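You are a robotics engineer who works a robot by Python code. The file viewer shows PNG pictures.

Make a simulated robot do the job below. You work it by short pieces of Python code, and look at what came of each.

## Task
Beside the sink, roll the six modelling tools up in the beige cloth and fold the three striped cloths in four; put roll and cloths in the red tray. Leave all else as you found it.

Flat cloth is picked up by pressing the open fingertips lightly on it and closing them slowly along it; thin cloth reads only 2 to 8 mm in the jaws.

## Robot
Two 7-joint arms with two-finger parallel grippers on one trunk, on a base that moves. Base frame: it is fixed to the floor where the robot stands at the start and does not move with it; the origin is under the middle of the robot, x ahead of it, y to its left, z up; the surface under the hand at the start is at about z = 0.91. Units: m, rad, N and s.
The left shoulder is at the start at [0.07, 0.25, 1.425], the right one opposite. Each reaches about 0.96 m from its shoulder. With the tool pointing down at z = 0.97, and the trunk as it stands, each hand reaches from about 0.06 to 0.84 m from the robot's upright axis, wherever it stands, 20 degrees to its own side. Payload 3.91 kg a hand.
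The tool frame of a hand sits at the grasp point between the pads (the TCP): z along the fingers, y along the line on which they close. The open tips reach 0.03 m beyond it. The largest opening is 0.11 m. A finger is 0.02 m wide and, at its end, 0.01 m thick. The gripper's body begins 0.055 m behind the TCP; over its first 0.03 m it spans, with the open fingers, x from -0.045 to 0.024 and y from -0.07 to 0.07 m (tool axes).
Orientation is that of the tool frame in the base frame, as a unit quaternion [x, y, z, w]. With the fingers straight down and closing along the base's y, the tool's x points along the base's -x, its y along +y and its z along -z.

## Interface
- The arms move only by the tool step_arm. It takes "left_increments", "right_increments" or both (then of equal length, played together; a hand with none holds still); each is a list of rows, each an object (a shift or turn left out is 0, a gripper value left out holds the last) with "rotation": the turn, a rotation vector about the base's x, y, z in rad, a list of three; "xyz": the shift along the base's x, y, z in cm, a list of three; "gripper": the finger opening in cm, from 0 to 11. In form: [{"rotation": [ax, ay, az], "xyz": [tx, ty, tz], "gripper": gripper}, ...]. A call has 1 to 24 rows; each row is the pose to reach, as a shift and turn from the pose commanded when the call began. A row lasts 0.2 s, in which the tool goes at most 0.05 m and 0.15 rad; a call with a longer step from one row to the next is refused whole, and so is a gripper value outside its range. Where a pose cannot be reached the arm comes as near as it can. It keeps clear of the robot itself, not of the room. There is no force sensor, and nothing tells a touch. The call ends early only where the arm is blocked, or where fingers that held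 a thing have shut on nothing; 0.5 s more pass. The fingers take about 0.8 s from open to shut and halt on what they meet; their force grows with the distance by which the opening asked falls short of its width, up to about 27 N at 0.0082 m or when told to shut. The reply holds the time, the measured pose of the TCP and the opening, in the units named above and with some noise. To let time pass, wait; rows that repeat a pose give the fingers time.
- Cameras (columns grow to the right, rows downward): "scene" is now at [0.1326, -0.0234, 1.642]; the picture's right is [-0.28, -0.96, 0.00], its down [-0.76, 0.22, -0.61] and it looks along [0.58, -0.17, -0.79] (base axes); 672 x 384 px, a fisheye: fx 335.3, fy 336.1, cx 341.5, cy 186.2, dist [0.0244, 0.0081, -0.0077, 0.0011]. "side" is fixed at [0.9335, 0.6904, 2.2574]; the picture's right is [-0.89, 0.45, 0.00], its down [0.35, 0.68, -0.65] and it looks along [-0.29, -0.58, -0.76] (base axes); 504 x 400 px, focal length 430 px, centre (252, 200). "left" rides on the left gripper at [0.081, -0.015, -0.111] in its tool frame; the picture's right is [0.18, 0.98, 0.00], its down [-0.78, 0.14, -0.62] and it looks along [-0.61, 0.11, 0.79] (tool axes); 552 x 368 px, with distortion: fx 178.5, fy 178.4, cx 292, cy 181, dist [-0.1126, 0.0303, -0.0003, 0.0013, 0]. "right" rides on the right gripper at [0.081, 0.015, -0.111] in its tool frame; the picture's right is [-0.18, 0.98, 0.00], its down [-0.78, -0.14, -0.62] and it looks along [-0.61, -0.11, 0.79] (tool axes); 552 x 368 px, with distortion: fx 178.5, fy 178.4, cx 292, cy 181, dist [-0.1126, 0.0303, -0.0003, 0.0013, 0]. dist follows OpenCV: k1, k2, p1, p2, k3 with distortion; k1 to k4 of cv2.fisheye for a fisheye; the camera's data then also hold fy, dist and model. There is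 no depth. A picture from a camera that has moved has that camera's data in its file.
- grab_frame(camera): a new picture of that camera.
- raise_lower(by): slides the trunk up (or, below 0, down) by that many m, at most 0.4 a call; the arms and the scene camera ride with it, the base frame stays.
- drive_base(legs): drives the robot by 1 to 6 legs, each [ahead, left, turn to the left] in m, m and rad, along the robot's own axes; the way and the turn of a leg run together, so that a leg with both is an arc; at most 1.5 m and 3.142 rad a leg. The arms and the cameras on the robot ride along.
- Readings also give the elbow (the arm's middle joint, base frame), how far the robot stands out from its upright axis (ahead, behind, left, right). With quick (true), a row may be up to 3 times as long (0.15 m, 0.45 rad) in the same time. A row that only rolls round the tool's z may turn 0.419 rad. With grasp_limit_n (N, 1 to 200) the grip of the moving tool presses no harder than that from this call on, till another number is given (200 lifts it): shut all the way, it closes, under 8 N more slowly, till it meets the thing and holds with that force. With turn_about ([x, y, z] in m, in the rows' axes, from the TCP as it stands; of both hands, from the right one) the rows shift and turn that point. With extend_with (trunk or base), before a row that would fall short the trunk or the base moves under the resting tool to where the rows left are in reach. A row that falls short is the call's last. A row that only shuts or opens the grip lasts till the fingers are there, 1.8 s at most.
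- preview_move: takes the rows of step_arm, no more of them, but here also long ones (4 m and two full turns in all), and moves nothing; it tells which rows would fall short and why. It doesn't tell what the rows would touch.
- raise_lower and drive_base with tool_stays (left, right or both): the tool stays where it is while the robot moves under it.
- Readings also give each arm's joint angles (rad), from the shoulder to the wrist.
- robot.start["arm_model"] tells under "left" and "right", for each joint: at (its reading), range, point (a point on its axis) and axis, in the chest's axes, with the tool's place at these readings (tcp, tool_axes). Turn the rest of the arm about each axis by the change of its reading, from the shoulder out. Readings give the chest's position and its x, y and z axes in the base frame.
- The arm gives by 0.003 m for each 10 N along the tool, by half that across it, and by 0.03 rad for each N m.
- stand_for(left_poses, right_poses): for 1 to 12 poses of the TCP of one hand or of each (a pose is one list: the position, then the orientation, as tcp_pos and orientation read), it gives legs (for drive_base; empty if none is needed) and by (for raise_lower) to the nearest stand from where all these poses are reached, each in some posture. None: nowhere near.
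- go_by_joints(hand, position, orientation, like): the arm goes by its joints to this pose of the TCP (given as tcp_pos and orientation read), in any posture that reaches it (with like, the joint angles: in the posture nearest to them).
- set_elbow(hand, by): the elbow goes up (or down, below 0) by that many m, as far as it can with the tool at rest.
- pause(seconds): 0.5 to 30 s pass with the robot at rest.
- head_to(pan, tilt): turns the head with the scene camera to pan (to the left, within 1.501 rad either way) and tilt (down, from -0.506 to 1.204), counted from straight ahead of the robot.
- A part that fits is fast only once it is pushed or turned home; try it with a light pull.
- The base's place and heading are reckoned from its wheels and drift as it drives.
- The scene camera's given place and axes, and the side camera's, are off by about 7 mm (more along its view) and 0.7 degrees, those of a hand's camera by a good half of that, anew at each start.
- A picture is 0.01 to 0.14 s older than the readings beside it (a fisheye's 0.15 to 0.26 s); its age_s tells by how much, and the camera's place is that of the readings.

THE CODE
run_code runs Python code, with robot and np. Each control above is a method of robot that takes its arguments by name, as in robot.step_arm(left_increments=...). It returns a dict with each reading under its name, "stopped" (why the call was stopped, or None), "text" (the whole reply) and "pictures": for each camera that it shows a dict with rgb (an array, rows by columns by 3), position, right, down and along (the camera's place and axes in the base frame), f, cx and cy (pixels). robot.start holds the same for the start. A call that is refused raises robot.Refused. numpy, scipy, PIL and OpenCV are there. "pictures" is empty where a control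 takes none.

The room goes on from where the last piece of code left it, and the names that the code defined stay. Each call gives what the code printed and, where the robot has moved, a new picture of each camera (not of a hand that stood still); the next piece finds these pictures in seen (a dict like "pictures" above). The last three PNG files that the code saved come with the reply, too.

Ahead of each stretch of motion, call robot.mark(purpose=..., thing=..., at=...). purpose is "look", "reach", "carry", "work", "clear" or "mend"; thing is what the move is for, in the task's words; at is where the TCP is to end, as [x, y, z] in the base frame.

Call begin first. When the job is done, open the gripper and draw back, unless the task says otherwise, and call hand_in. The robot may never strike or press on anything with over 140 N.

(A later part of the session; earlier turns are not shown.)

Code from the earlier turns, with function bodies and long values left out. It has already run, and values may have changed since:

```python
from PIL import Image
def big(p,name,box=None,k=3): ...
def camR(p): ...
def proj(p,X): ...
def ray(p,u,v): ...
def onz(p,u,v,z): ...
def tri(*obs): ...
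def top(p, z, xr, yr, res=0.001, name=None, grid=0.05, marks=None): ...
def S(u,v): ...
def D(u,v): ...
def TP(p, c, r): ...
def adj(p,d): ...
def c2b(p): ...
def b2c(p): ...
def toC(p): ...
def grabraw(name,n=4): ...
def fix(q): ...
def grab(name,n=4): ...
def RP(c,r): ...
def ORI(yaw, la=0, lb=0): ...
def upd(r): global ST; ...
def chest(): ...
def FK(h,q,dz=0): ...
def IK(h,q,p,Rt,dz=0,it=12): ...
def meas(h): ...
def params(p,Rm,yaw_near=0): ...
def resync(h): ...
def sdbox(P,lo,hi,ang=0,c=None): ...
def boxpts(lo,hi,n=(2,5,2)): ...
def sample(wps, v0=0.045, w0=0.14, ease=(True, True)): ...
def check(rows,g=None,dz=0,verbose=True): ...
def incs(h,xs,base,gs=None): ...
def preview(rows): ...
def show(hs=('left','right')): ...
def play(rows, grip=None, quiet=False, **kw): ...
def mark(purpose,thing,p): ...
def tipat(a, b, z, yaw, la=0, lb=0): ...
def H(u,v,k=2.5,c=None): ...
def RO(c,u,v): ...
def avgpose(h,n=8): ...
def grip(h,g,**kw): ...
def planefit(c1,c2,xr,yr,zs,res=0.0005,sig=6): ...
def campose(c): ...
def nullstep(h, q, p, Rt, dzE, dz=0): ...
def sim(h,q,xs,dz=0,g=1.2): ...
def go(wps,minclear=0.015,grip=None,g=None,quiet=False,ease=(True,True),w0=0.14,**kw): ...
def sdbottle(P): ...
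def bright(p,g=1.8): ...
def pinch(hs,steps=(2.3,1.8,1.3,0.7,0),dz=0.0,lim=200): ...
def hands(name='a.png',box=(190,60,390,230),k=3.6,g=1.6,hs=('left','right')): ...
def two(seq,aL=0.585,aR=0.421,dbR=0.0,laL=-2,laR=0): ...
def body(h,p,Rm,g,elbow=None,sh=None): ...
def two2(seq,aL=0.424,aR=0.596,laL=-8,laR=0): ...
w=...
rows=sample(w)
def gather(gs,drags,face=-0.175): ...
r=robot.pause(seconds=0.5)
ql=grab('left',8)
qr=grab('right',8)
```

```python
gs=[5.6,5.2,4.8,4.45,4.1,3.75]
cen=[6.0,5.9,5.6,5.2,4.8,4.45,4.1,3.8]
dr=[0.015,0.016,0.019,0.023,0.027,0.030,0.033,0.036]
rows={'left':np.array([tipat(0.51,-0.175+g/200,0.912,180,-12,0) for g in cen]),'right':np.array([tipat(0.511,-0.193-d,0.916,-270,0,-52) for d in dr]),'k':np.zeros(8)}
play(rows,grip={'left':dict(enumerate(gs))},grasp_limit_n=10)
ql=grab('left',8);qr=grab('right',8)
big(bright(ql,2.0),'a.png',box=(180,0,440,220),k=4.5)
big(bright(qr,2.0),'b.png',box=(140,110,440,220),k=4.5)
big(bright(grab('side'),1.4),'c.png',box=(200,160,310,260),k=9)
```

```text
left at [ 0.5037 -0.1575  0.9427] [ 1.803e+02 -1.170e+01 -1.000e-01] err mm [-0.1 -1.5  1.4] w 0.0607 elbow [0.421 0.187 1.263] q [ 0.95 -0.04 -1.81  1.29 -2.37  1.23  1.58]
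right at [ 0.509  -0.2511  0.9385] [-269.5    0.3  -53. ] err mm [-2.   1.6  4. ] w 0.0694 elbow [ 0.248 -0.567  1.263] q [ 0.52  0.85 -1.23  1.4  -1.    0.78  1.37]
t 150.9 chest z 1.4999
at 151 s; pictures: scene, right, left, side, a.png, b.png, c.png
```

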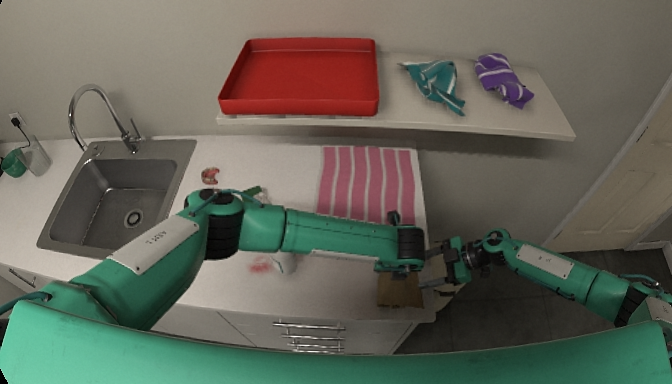

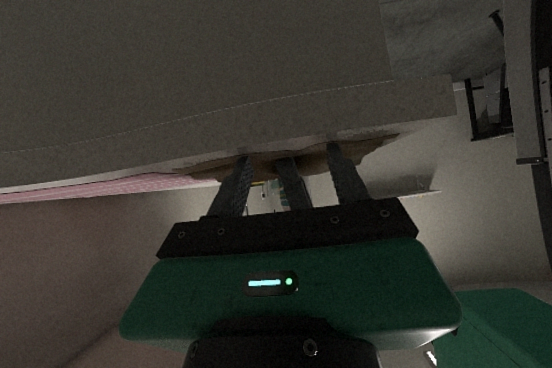

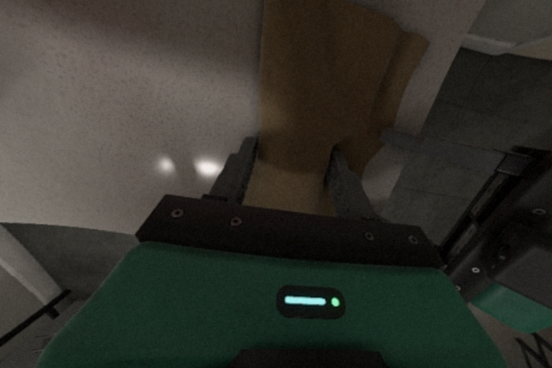

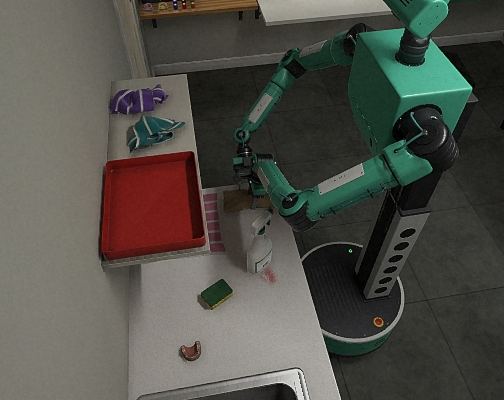

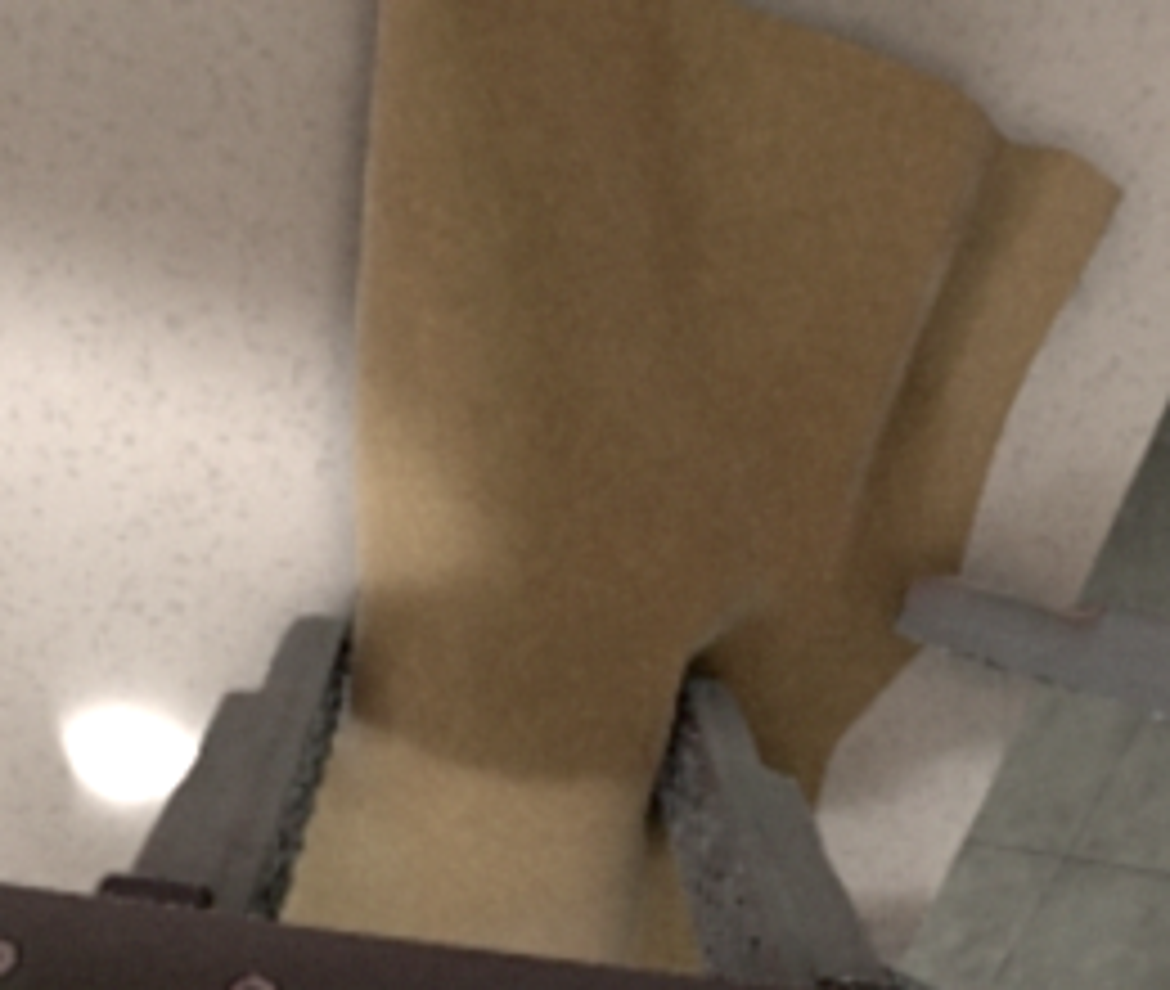

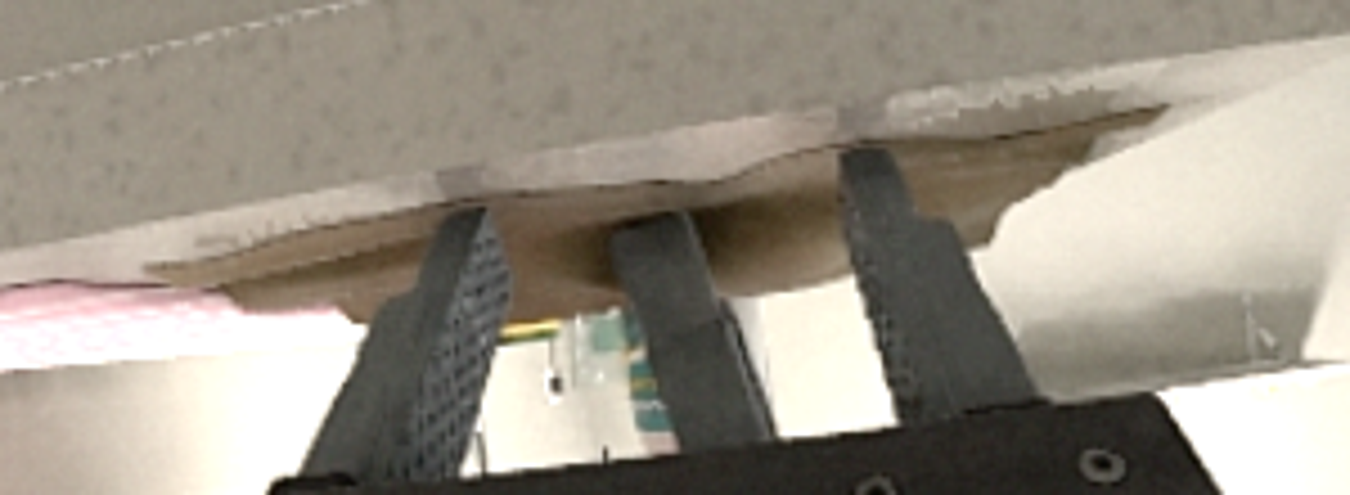

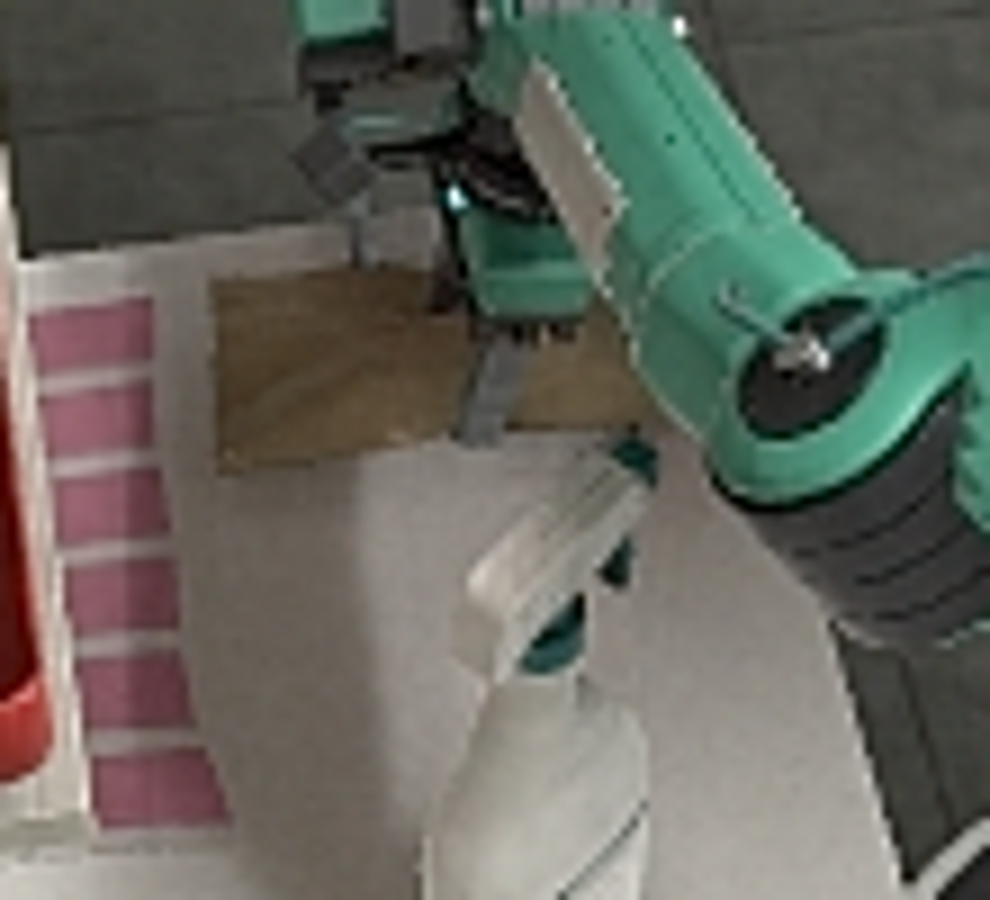

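```python
rows={'left':np.array([tipat(0.51,-0.155,0.912,180,-12,0)]*3),'right':np.array([tipat(0.511,-0.193-d,0.916,-270,0,-52) for d in (0.032,0.028,0.026)]),'k':np.zeros(3)}
play(rows,grip={'left':{1:4.6}},grasp_limit_n=22)
ql=grab('left',8);qr=grab('right',8)
big(bright(ql,2.0),'a.png',box=(180,0,440,220),k=4.5)
big(bright(qr,2.0),'b.png',box=(140,110,440,220),k=4.5)
```

```text
left at [ 0.503  -0.155   0.9418] [ 1.804e+02 -1.160e+01 -1.000e-01] err mm [-0.8 -0.   0.5] w 0.0451 elbow [0.421 0.19  1.262] q [ 0.94 -0.03 -1.82  1.3  -2.37  1.23  1.58]
right at [ 0.5097 -0.2454  0.9384] [-2.699e+02 -2.000e-01 -5.260e+01] err mm [-1.3 -2.8  3.9] w 0.0696 elbow [ 0.251 -0.565  1.263] q [ 0.53  0.85 -1.24  1.42 -1.02  0.75  1.4 ]
t 152.2 chest z 1.4998
at 152 s; pictures: scene, right, left, side, a.png, b.png
```

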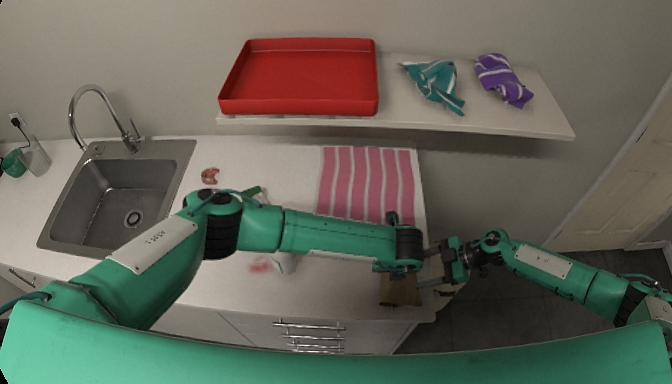

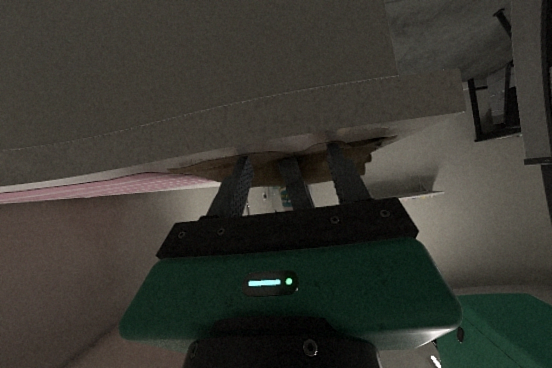

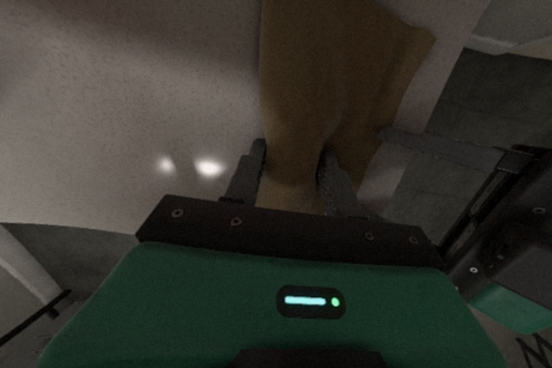

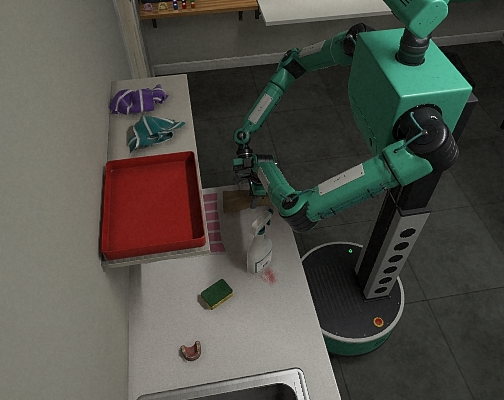

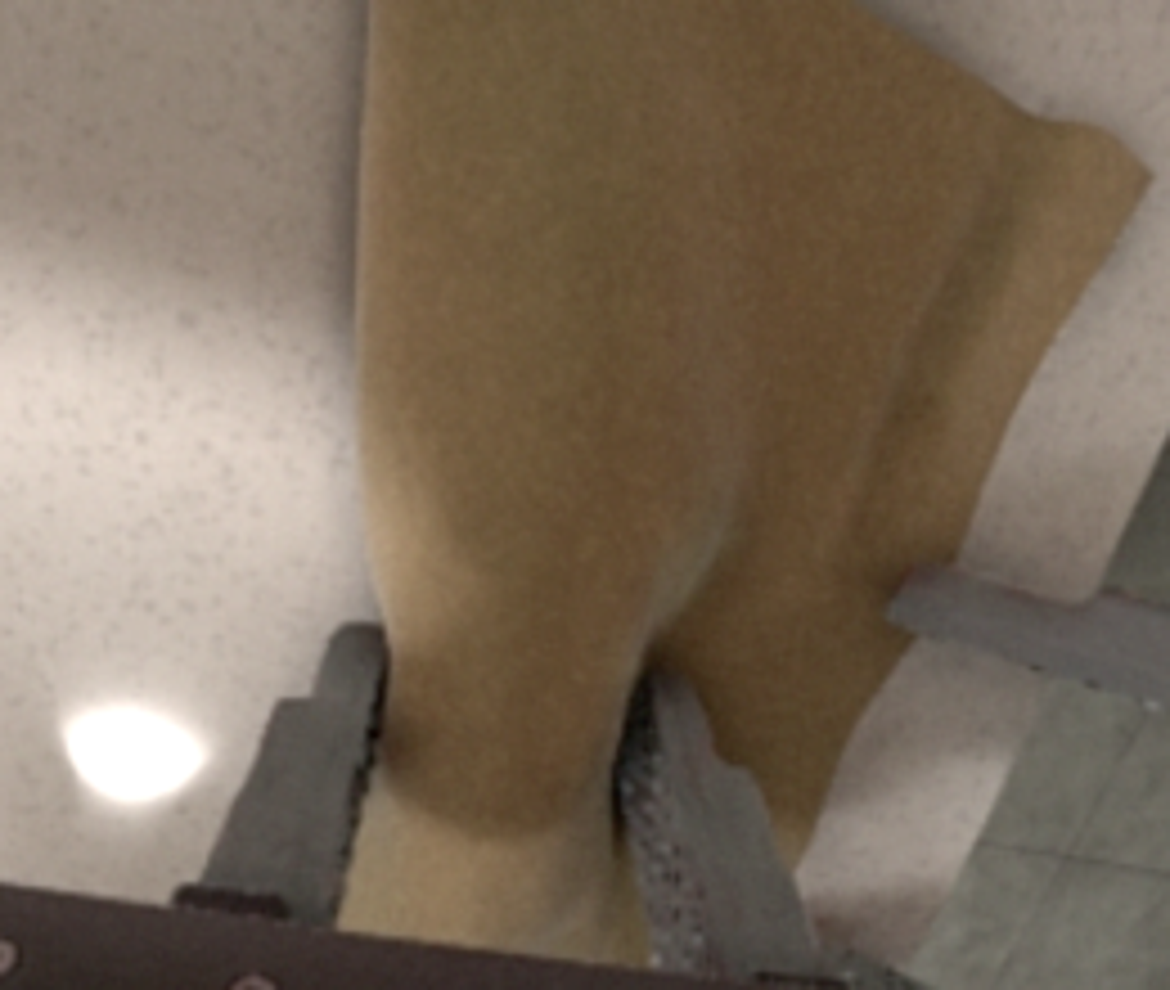

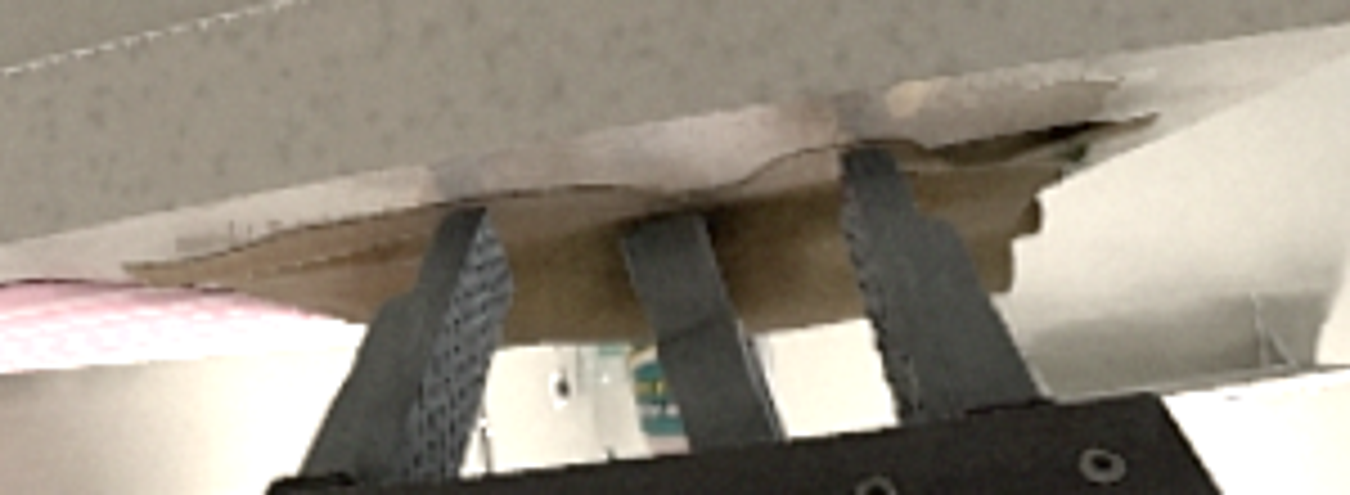

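```python
qs=grab('scene',8)
big(bright(qs,1.6),'a.png',box=(360,255,440,320),k=14)
big(bright(qr,2.2),'b.png',box=(320,120,420,190),k=12)
big(bright(grab('side',8),1.5),'c.png',box=(210,175,290,230),k=14)
```

```text
at 152 s; pictures: a.png, b.png, c.png
```

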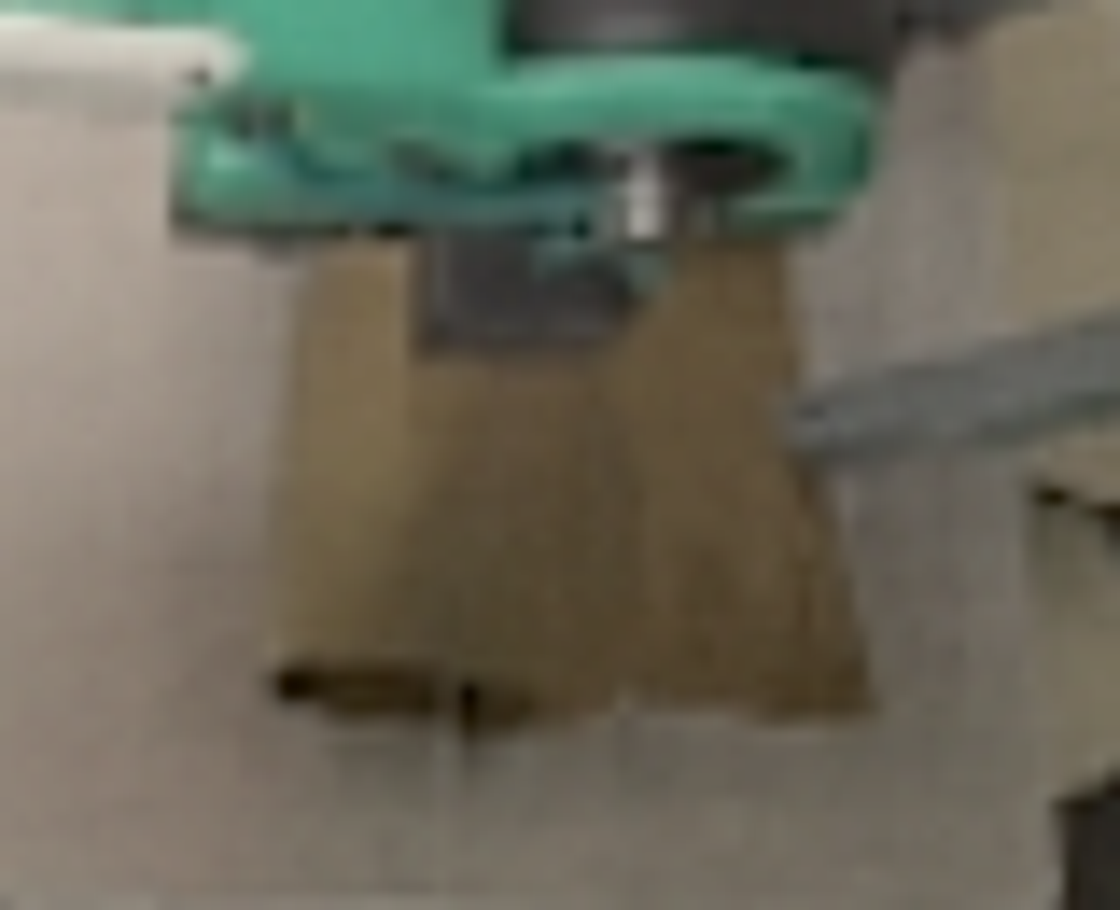

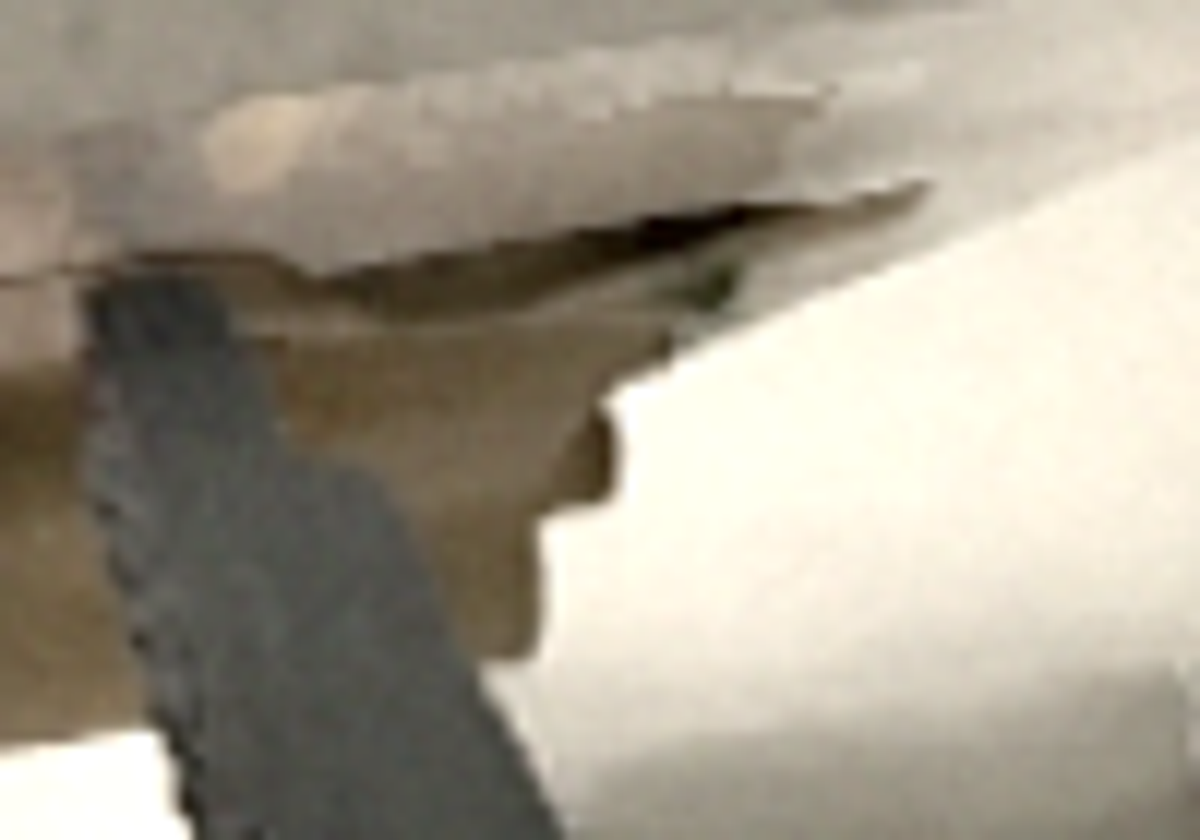

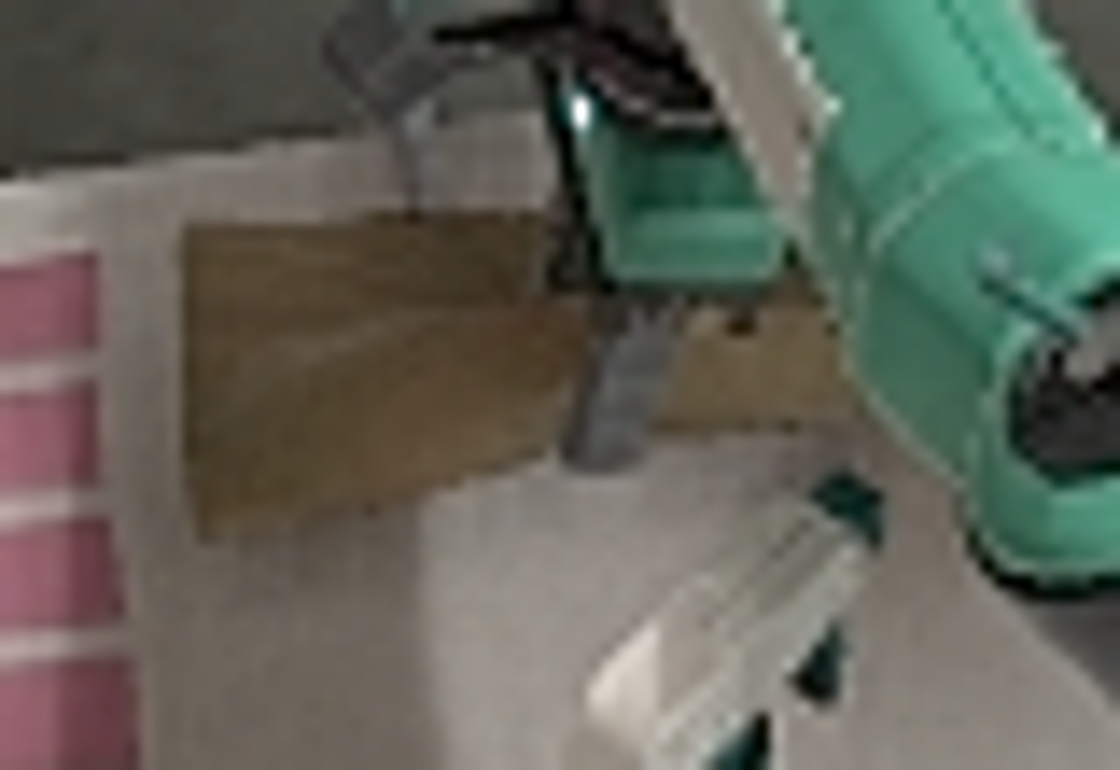

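```python
print(tri((qs,393.1,307.0),(qr,379.7,143.0)))
a_=top(bright(ql,2.0),0.925,(0.37,0.65),(-0.28,-0.08),res=0.0003,grid=0.02)
b_=top(bright(qs,1.6),0.925,(0.37,0.65),(-0.28,-0.08),res=0.0003,grid=0.02)
Image.fromarray(np.hstack([a_,b_])).save('a.png')
```

```text
(array([ 0.408 , -0.1625,  0.9102]), [0.0022, 0.0022])
at 152 s; pictures: a.png
```

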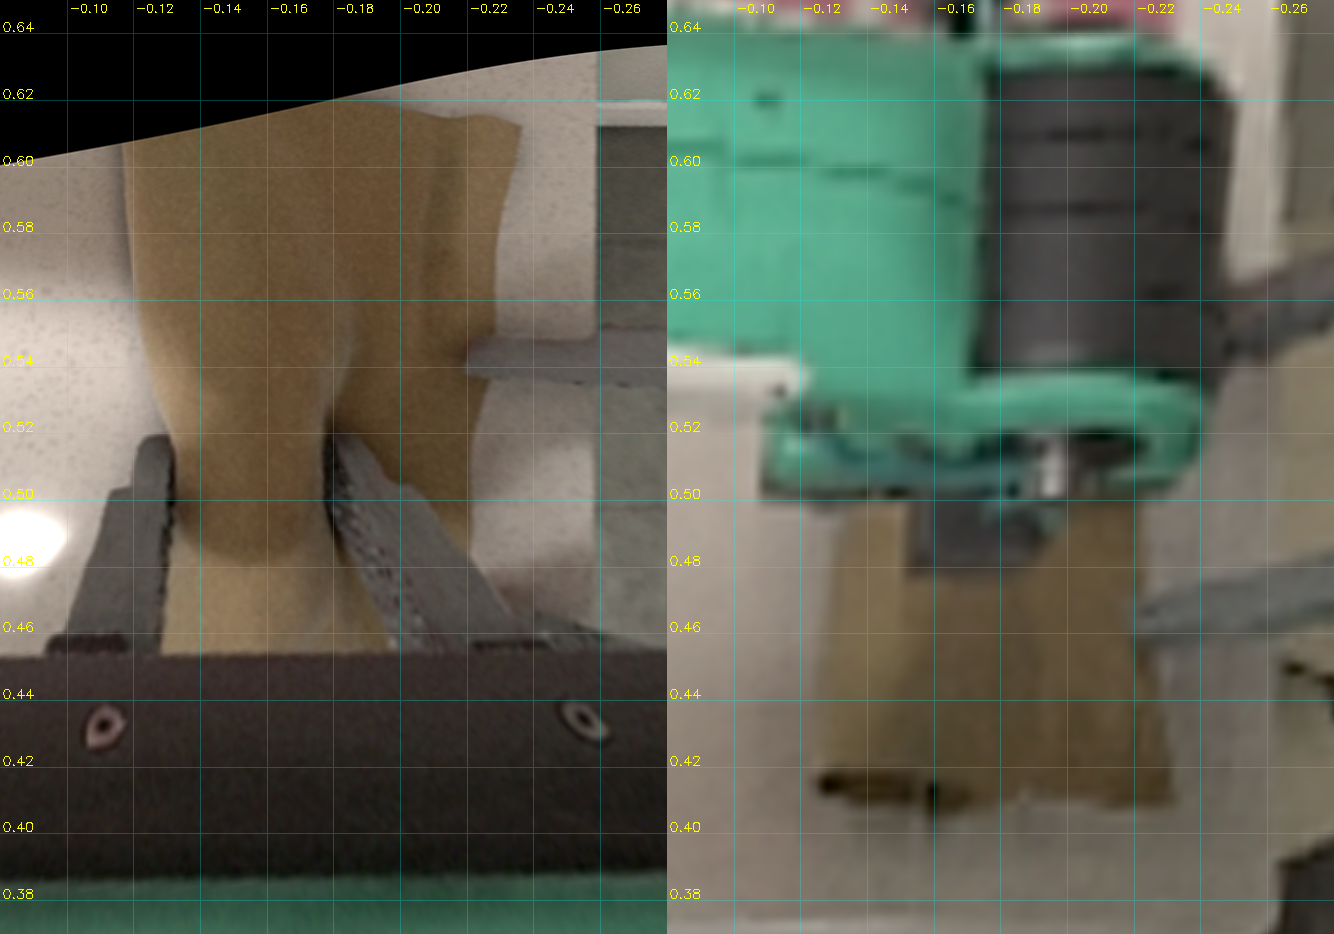

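```python
mark('mend','beige cloth, draw the roll tight',tipat(0.513,-0.228,0.915,-270,0,-56))
P_=lambda b,z: tipat(0.513,b,z,-270,0,-56)
rows={'right':np.array([tipat(0.512,-0.219,0.926,-270,0,-54),P_(-0.209,0.929),P_(-0.204,0.924),P_(-0.204,0.916)]),'k':np.zeros(4)}
check(rows,g=7); r=preview(rows)
if 'every row' in r['text']:
    play(rows)
    rows={'right':np.array([P_(b,0.9165) for b in (-0.208,-0.213,-0.218,-0.223,-0.227)]),'k':np.zeros(5)}
    play(rows)
    ql=grab('left',8);qr=grab('right',8);qs=grab('scene',8)
    a_=top(bright(ql,2.0),0.925,(0.37,0.65),(-0.28,-0.08),res=0.0003,grid=0.02)
    b_=top(bright(qs,1.6),0.925,(0.37,0.65),(-0.28,-0.08),res=0.0003,grid=0.02)
    Image.fromarray(np.hstack([a_,b_])).save('a.png')
    big(bright(qr,2.0),'b.png',box=(140,110,440,220),k=4.5)
```

```text
right rows 4 ik err 0.0002 lim 1.12 q [ 0.51  0.79 -1.21  1.35 -0.96  0.79  1.33] elbow [ 0.253 -0.551  1.246]
{('right', 'counter'): (0.042, 'body', 3), 'arms': (0.013, 'finger', 'tip', 1)}
every row is in reach
right at [ 0.511  -0.2303  0.9373] [-269.9   -0.3  -56.3] err mm [-2.  -1.5  4.5] w 0.0696 elbow [ 0.249 -0.556  1.25 ] q [ 0.5   0.81 -1.21  1.38 -0.96  0.78  1.34]
t 153.4 chest z 1.5
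right at [ 0.5113 -0.2509  0.9374] [-2.696e+02  2.000e-01 -5.690e+01] err mm [-1.7  0.9  4.1] w 0.0696 elbow [ 0.245 -0.561  1.253] q [ 0.49  0.83 -1.18  1.36 -0.92  0.83  1.29]
t 154.8 chest z 1.4998
at 155 s; pictures: scene, right, side, a.png, b.png
```

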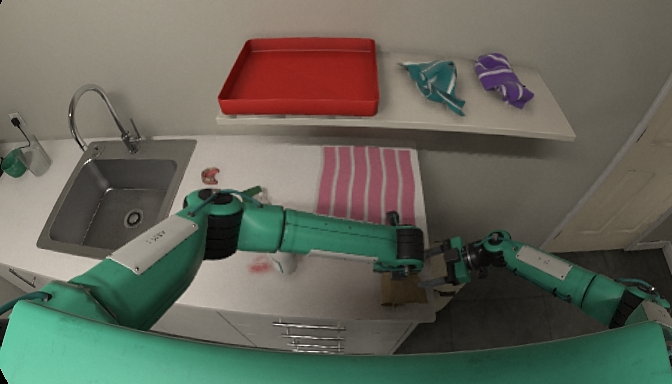

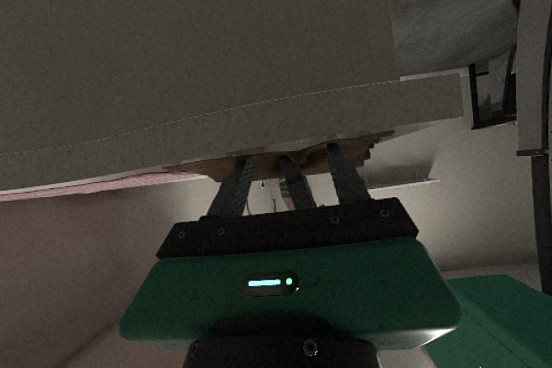

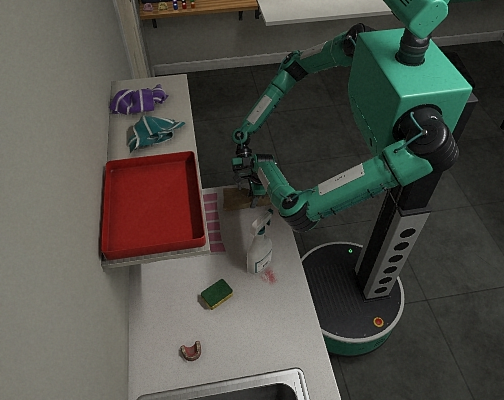

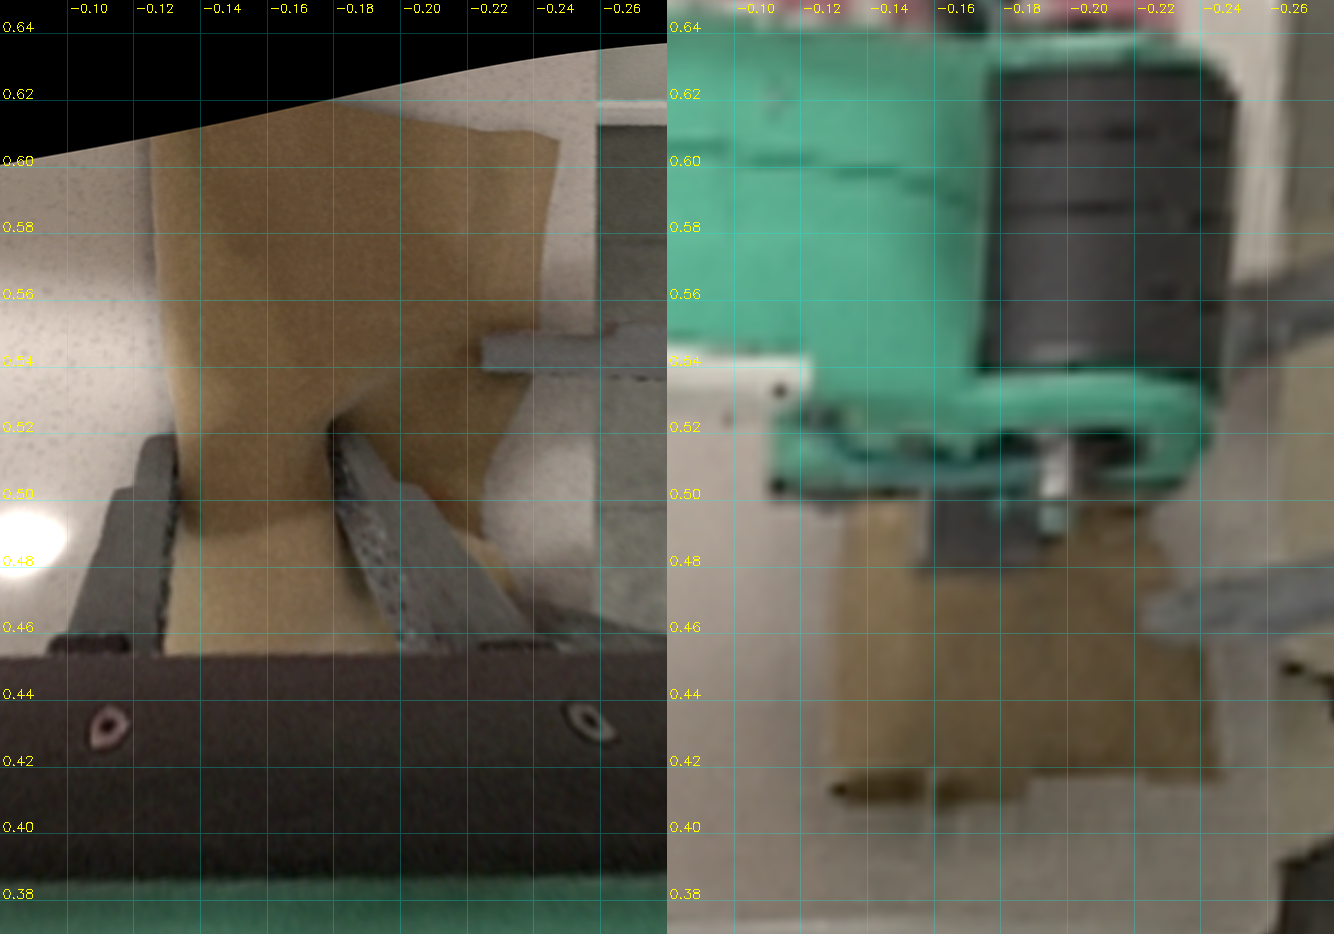

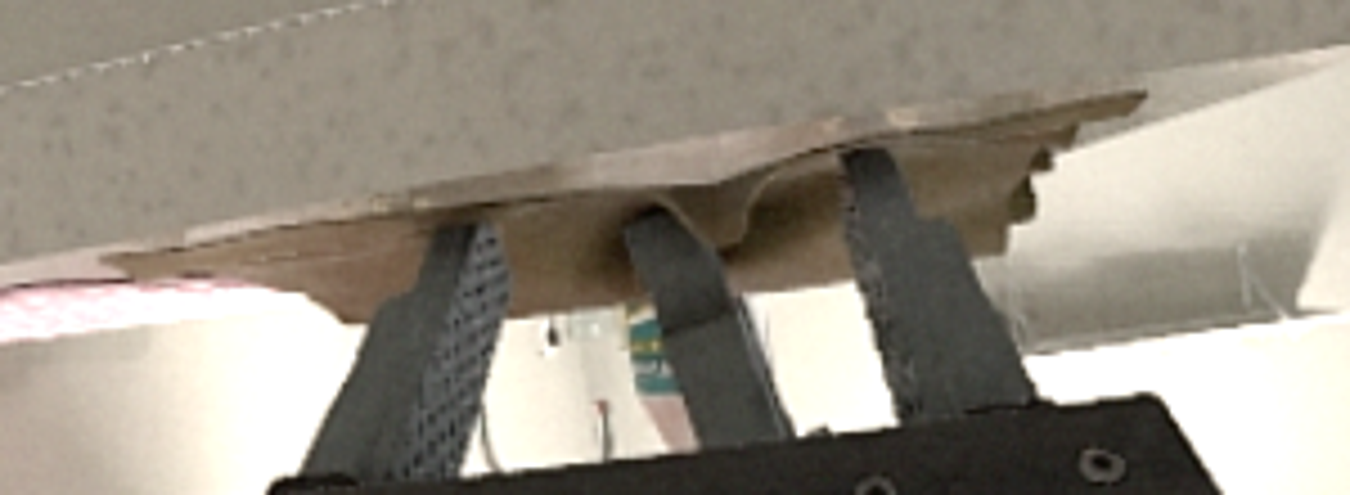

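```python
rows={'left':np.array([tipat(0.51,-0.155,0.9152,180,-12,0)]*2),'k':np.zeros(2)}
play(rows)
def look3():
    global ql,qr,qs
    ql=grab('left',8);qr=grab('right',8);qs=grab('scene',8)
    a_=top(bright(ql,2.0),0.925,(0.37,0.65),(-0.28,-0.08),res=0.0003,grid=0.02)
    b_=top(bright(qs,1.6),0.925,(0.37,0.65),(-0.28,-0.08),res=0.0003,grid=0.02)
    Image.fromarray(np.hstack([a_,b_])).save('a.png')
    big(bright(qr,2.0),'b.png',box=(140,110,440,220),k=4.5)
look3()
```

```text
left at [ 0.5027 -0.1551  0.9455] [ 1.803e+02 -1.160e+01 -1.000e-01] err mm [-1.  -0.1  1. ] w 0.0454 elbow [0.422 0.191 1.264] q [ 0.95 -0.03 -1.81  1.3  -2.37  1.24  1.58]
t 155.5 chest z 1.4998
at 156 s; pictures: scene, side, a.png, b.png
```

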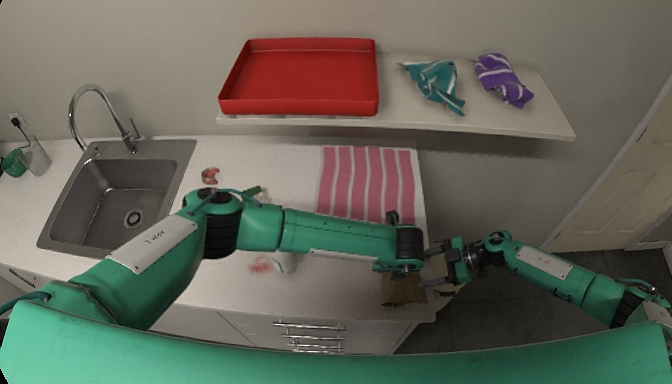

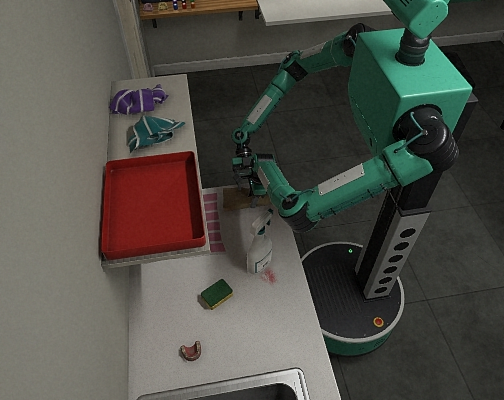

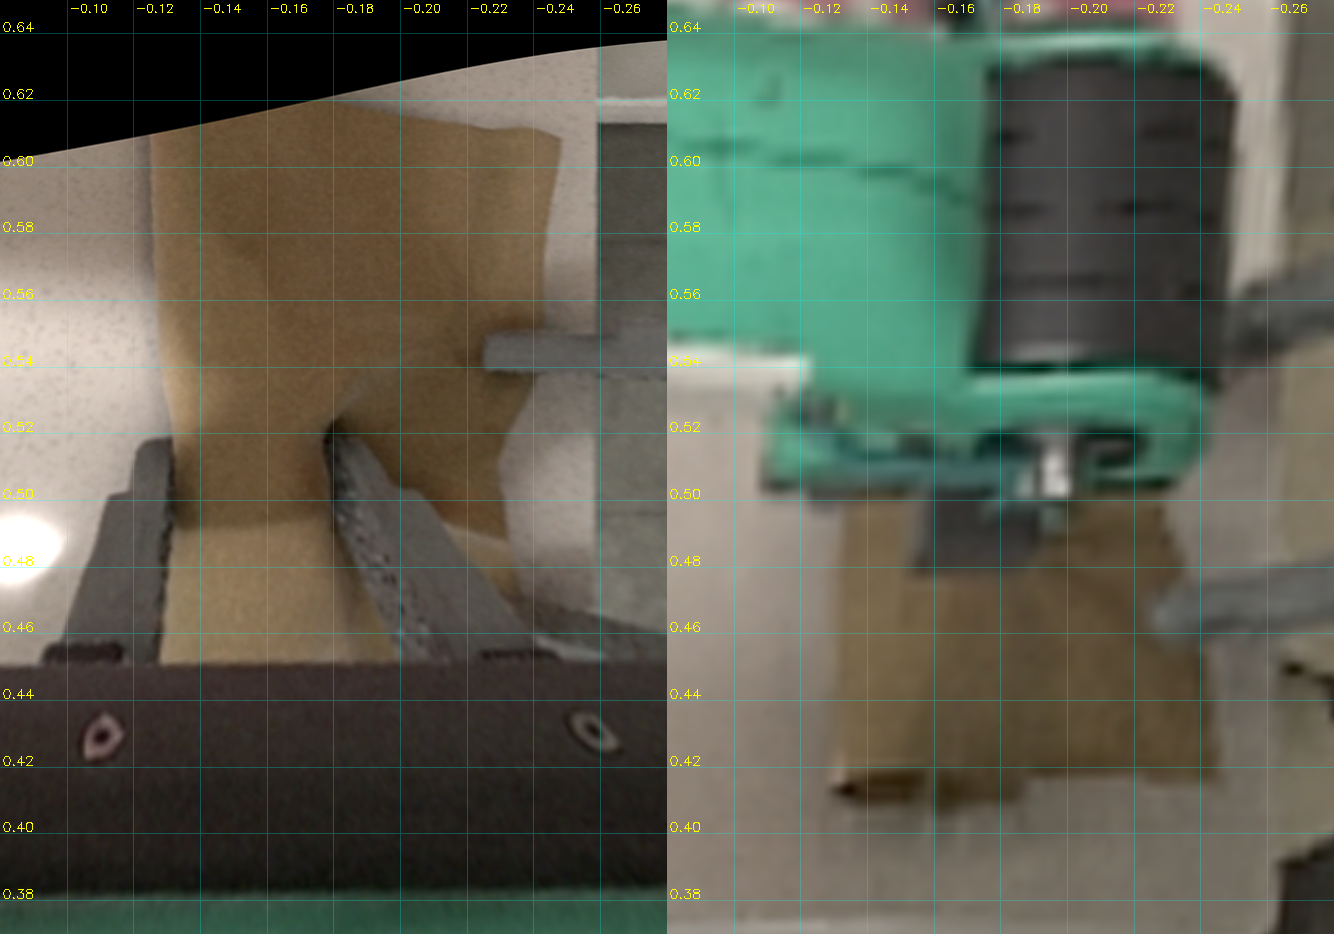

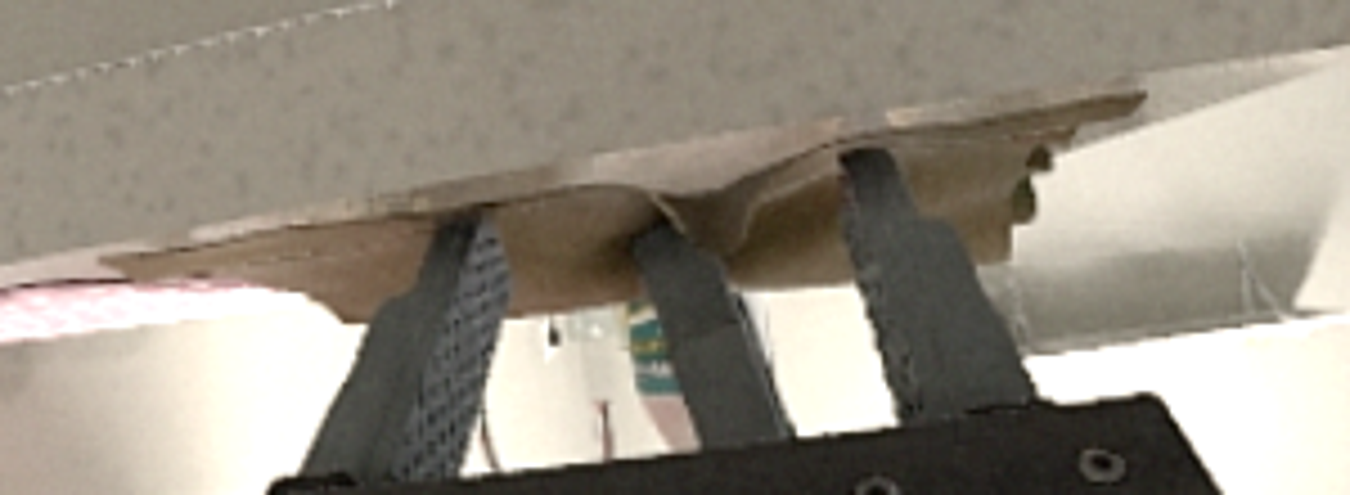

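```python
mark('work','beige roll, grip it',tipat(0.51,-0.157,0.9125,180,-12,0))
rows={'left':np.array([tipat(0.51,-0.156,0.9125,180,-12,0)]),'k':np.zeros(1)}
play(rows,quiet=True)
grip('left',0,grasp_limit_n=12)
r=robot.pause(seconds=1.0); upd(r); show()
look3()
```

```text
grip [0.037] None
left at [ 0.5029 -0.1572  0.9437] [ 1.803e+02 -1.190e+01  1.000e-01] err mm [-0.8 -1.2  1.9] w 0.037 elbow [0.422 0.189 1.263] q [ 0.95 -0.04 -1.81  1.3  -2.37  1.23  1.58]
right at [ 0.5113 -0.2513  0.9373] [-2.697e+02  1.000e-01 -5.670e+01] err mm [-1.7  0.5  4. ] w 0.0696 elbow [ 0.245 -0.561  1.253] q [ 0.49  0.83 -1.18  1.36 -0.92  0.82  1.29]
t 158.6 chest z 1.4998
at 159 s; pictures: scene, left, side, a.png, b.png
```

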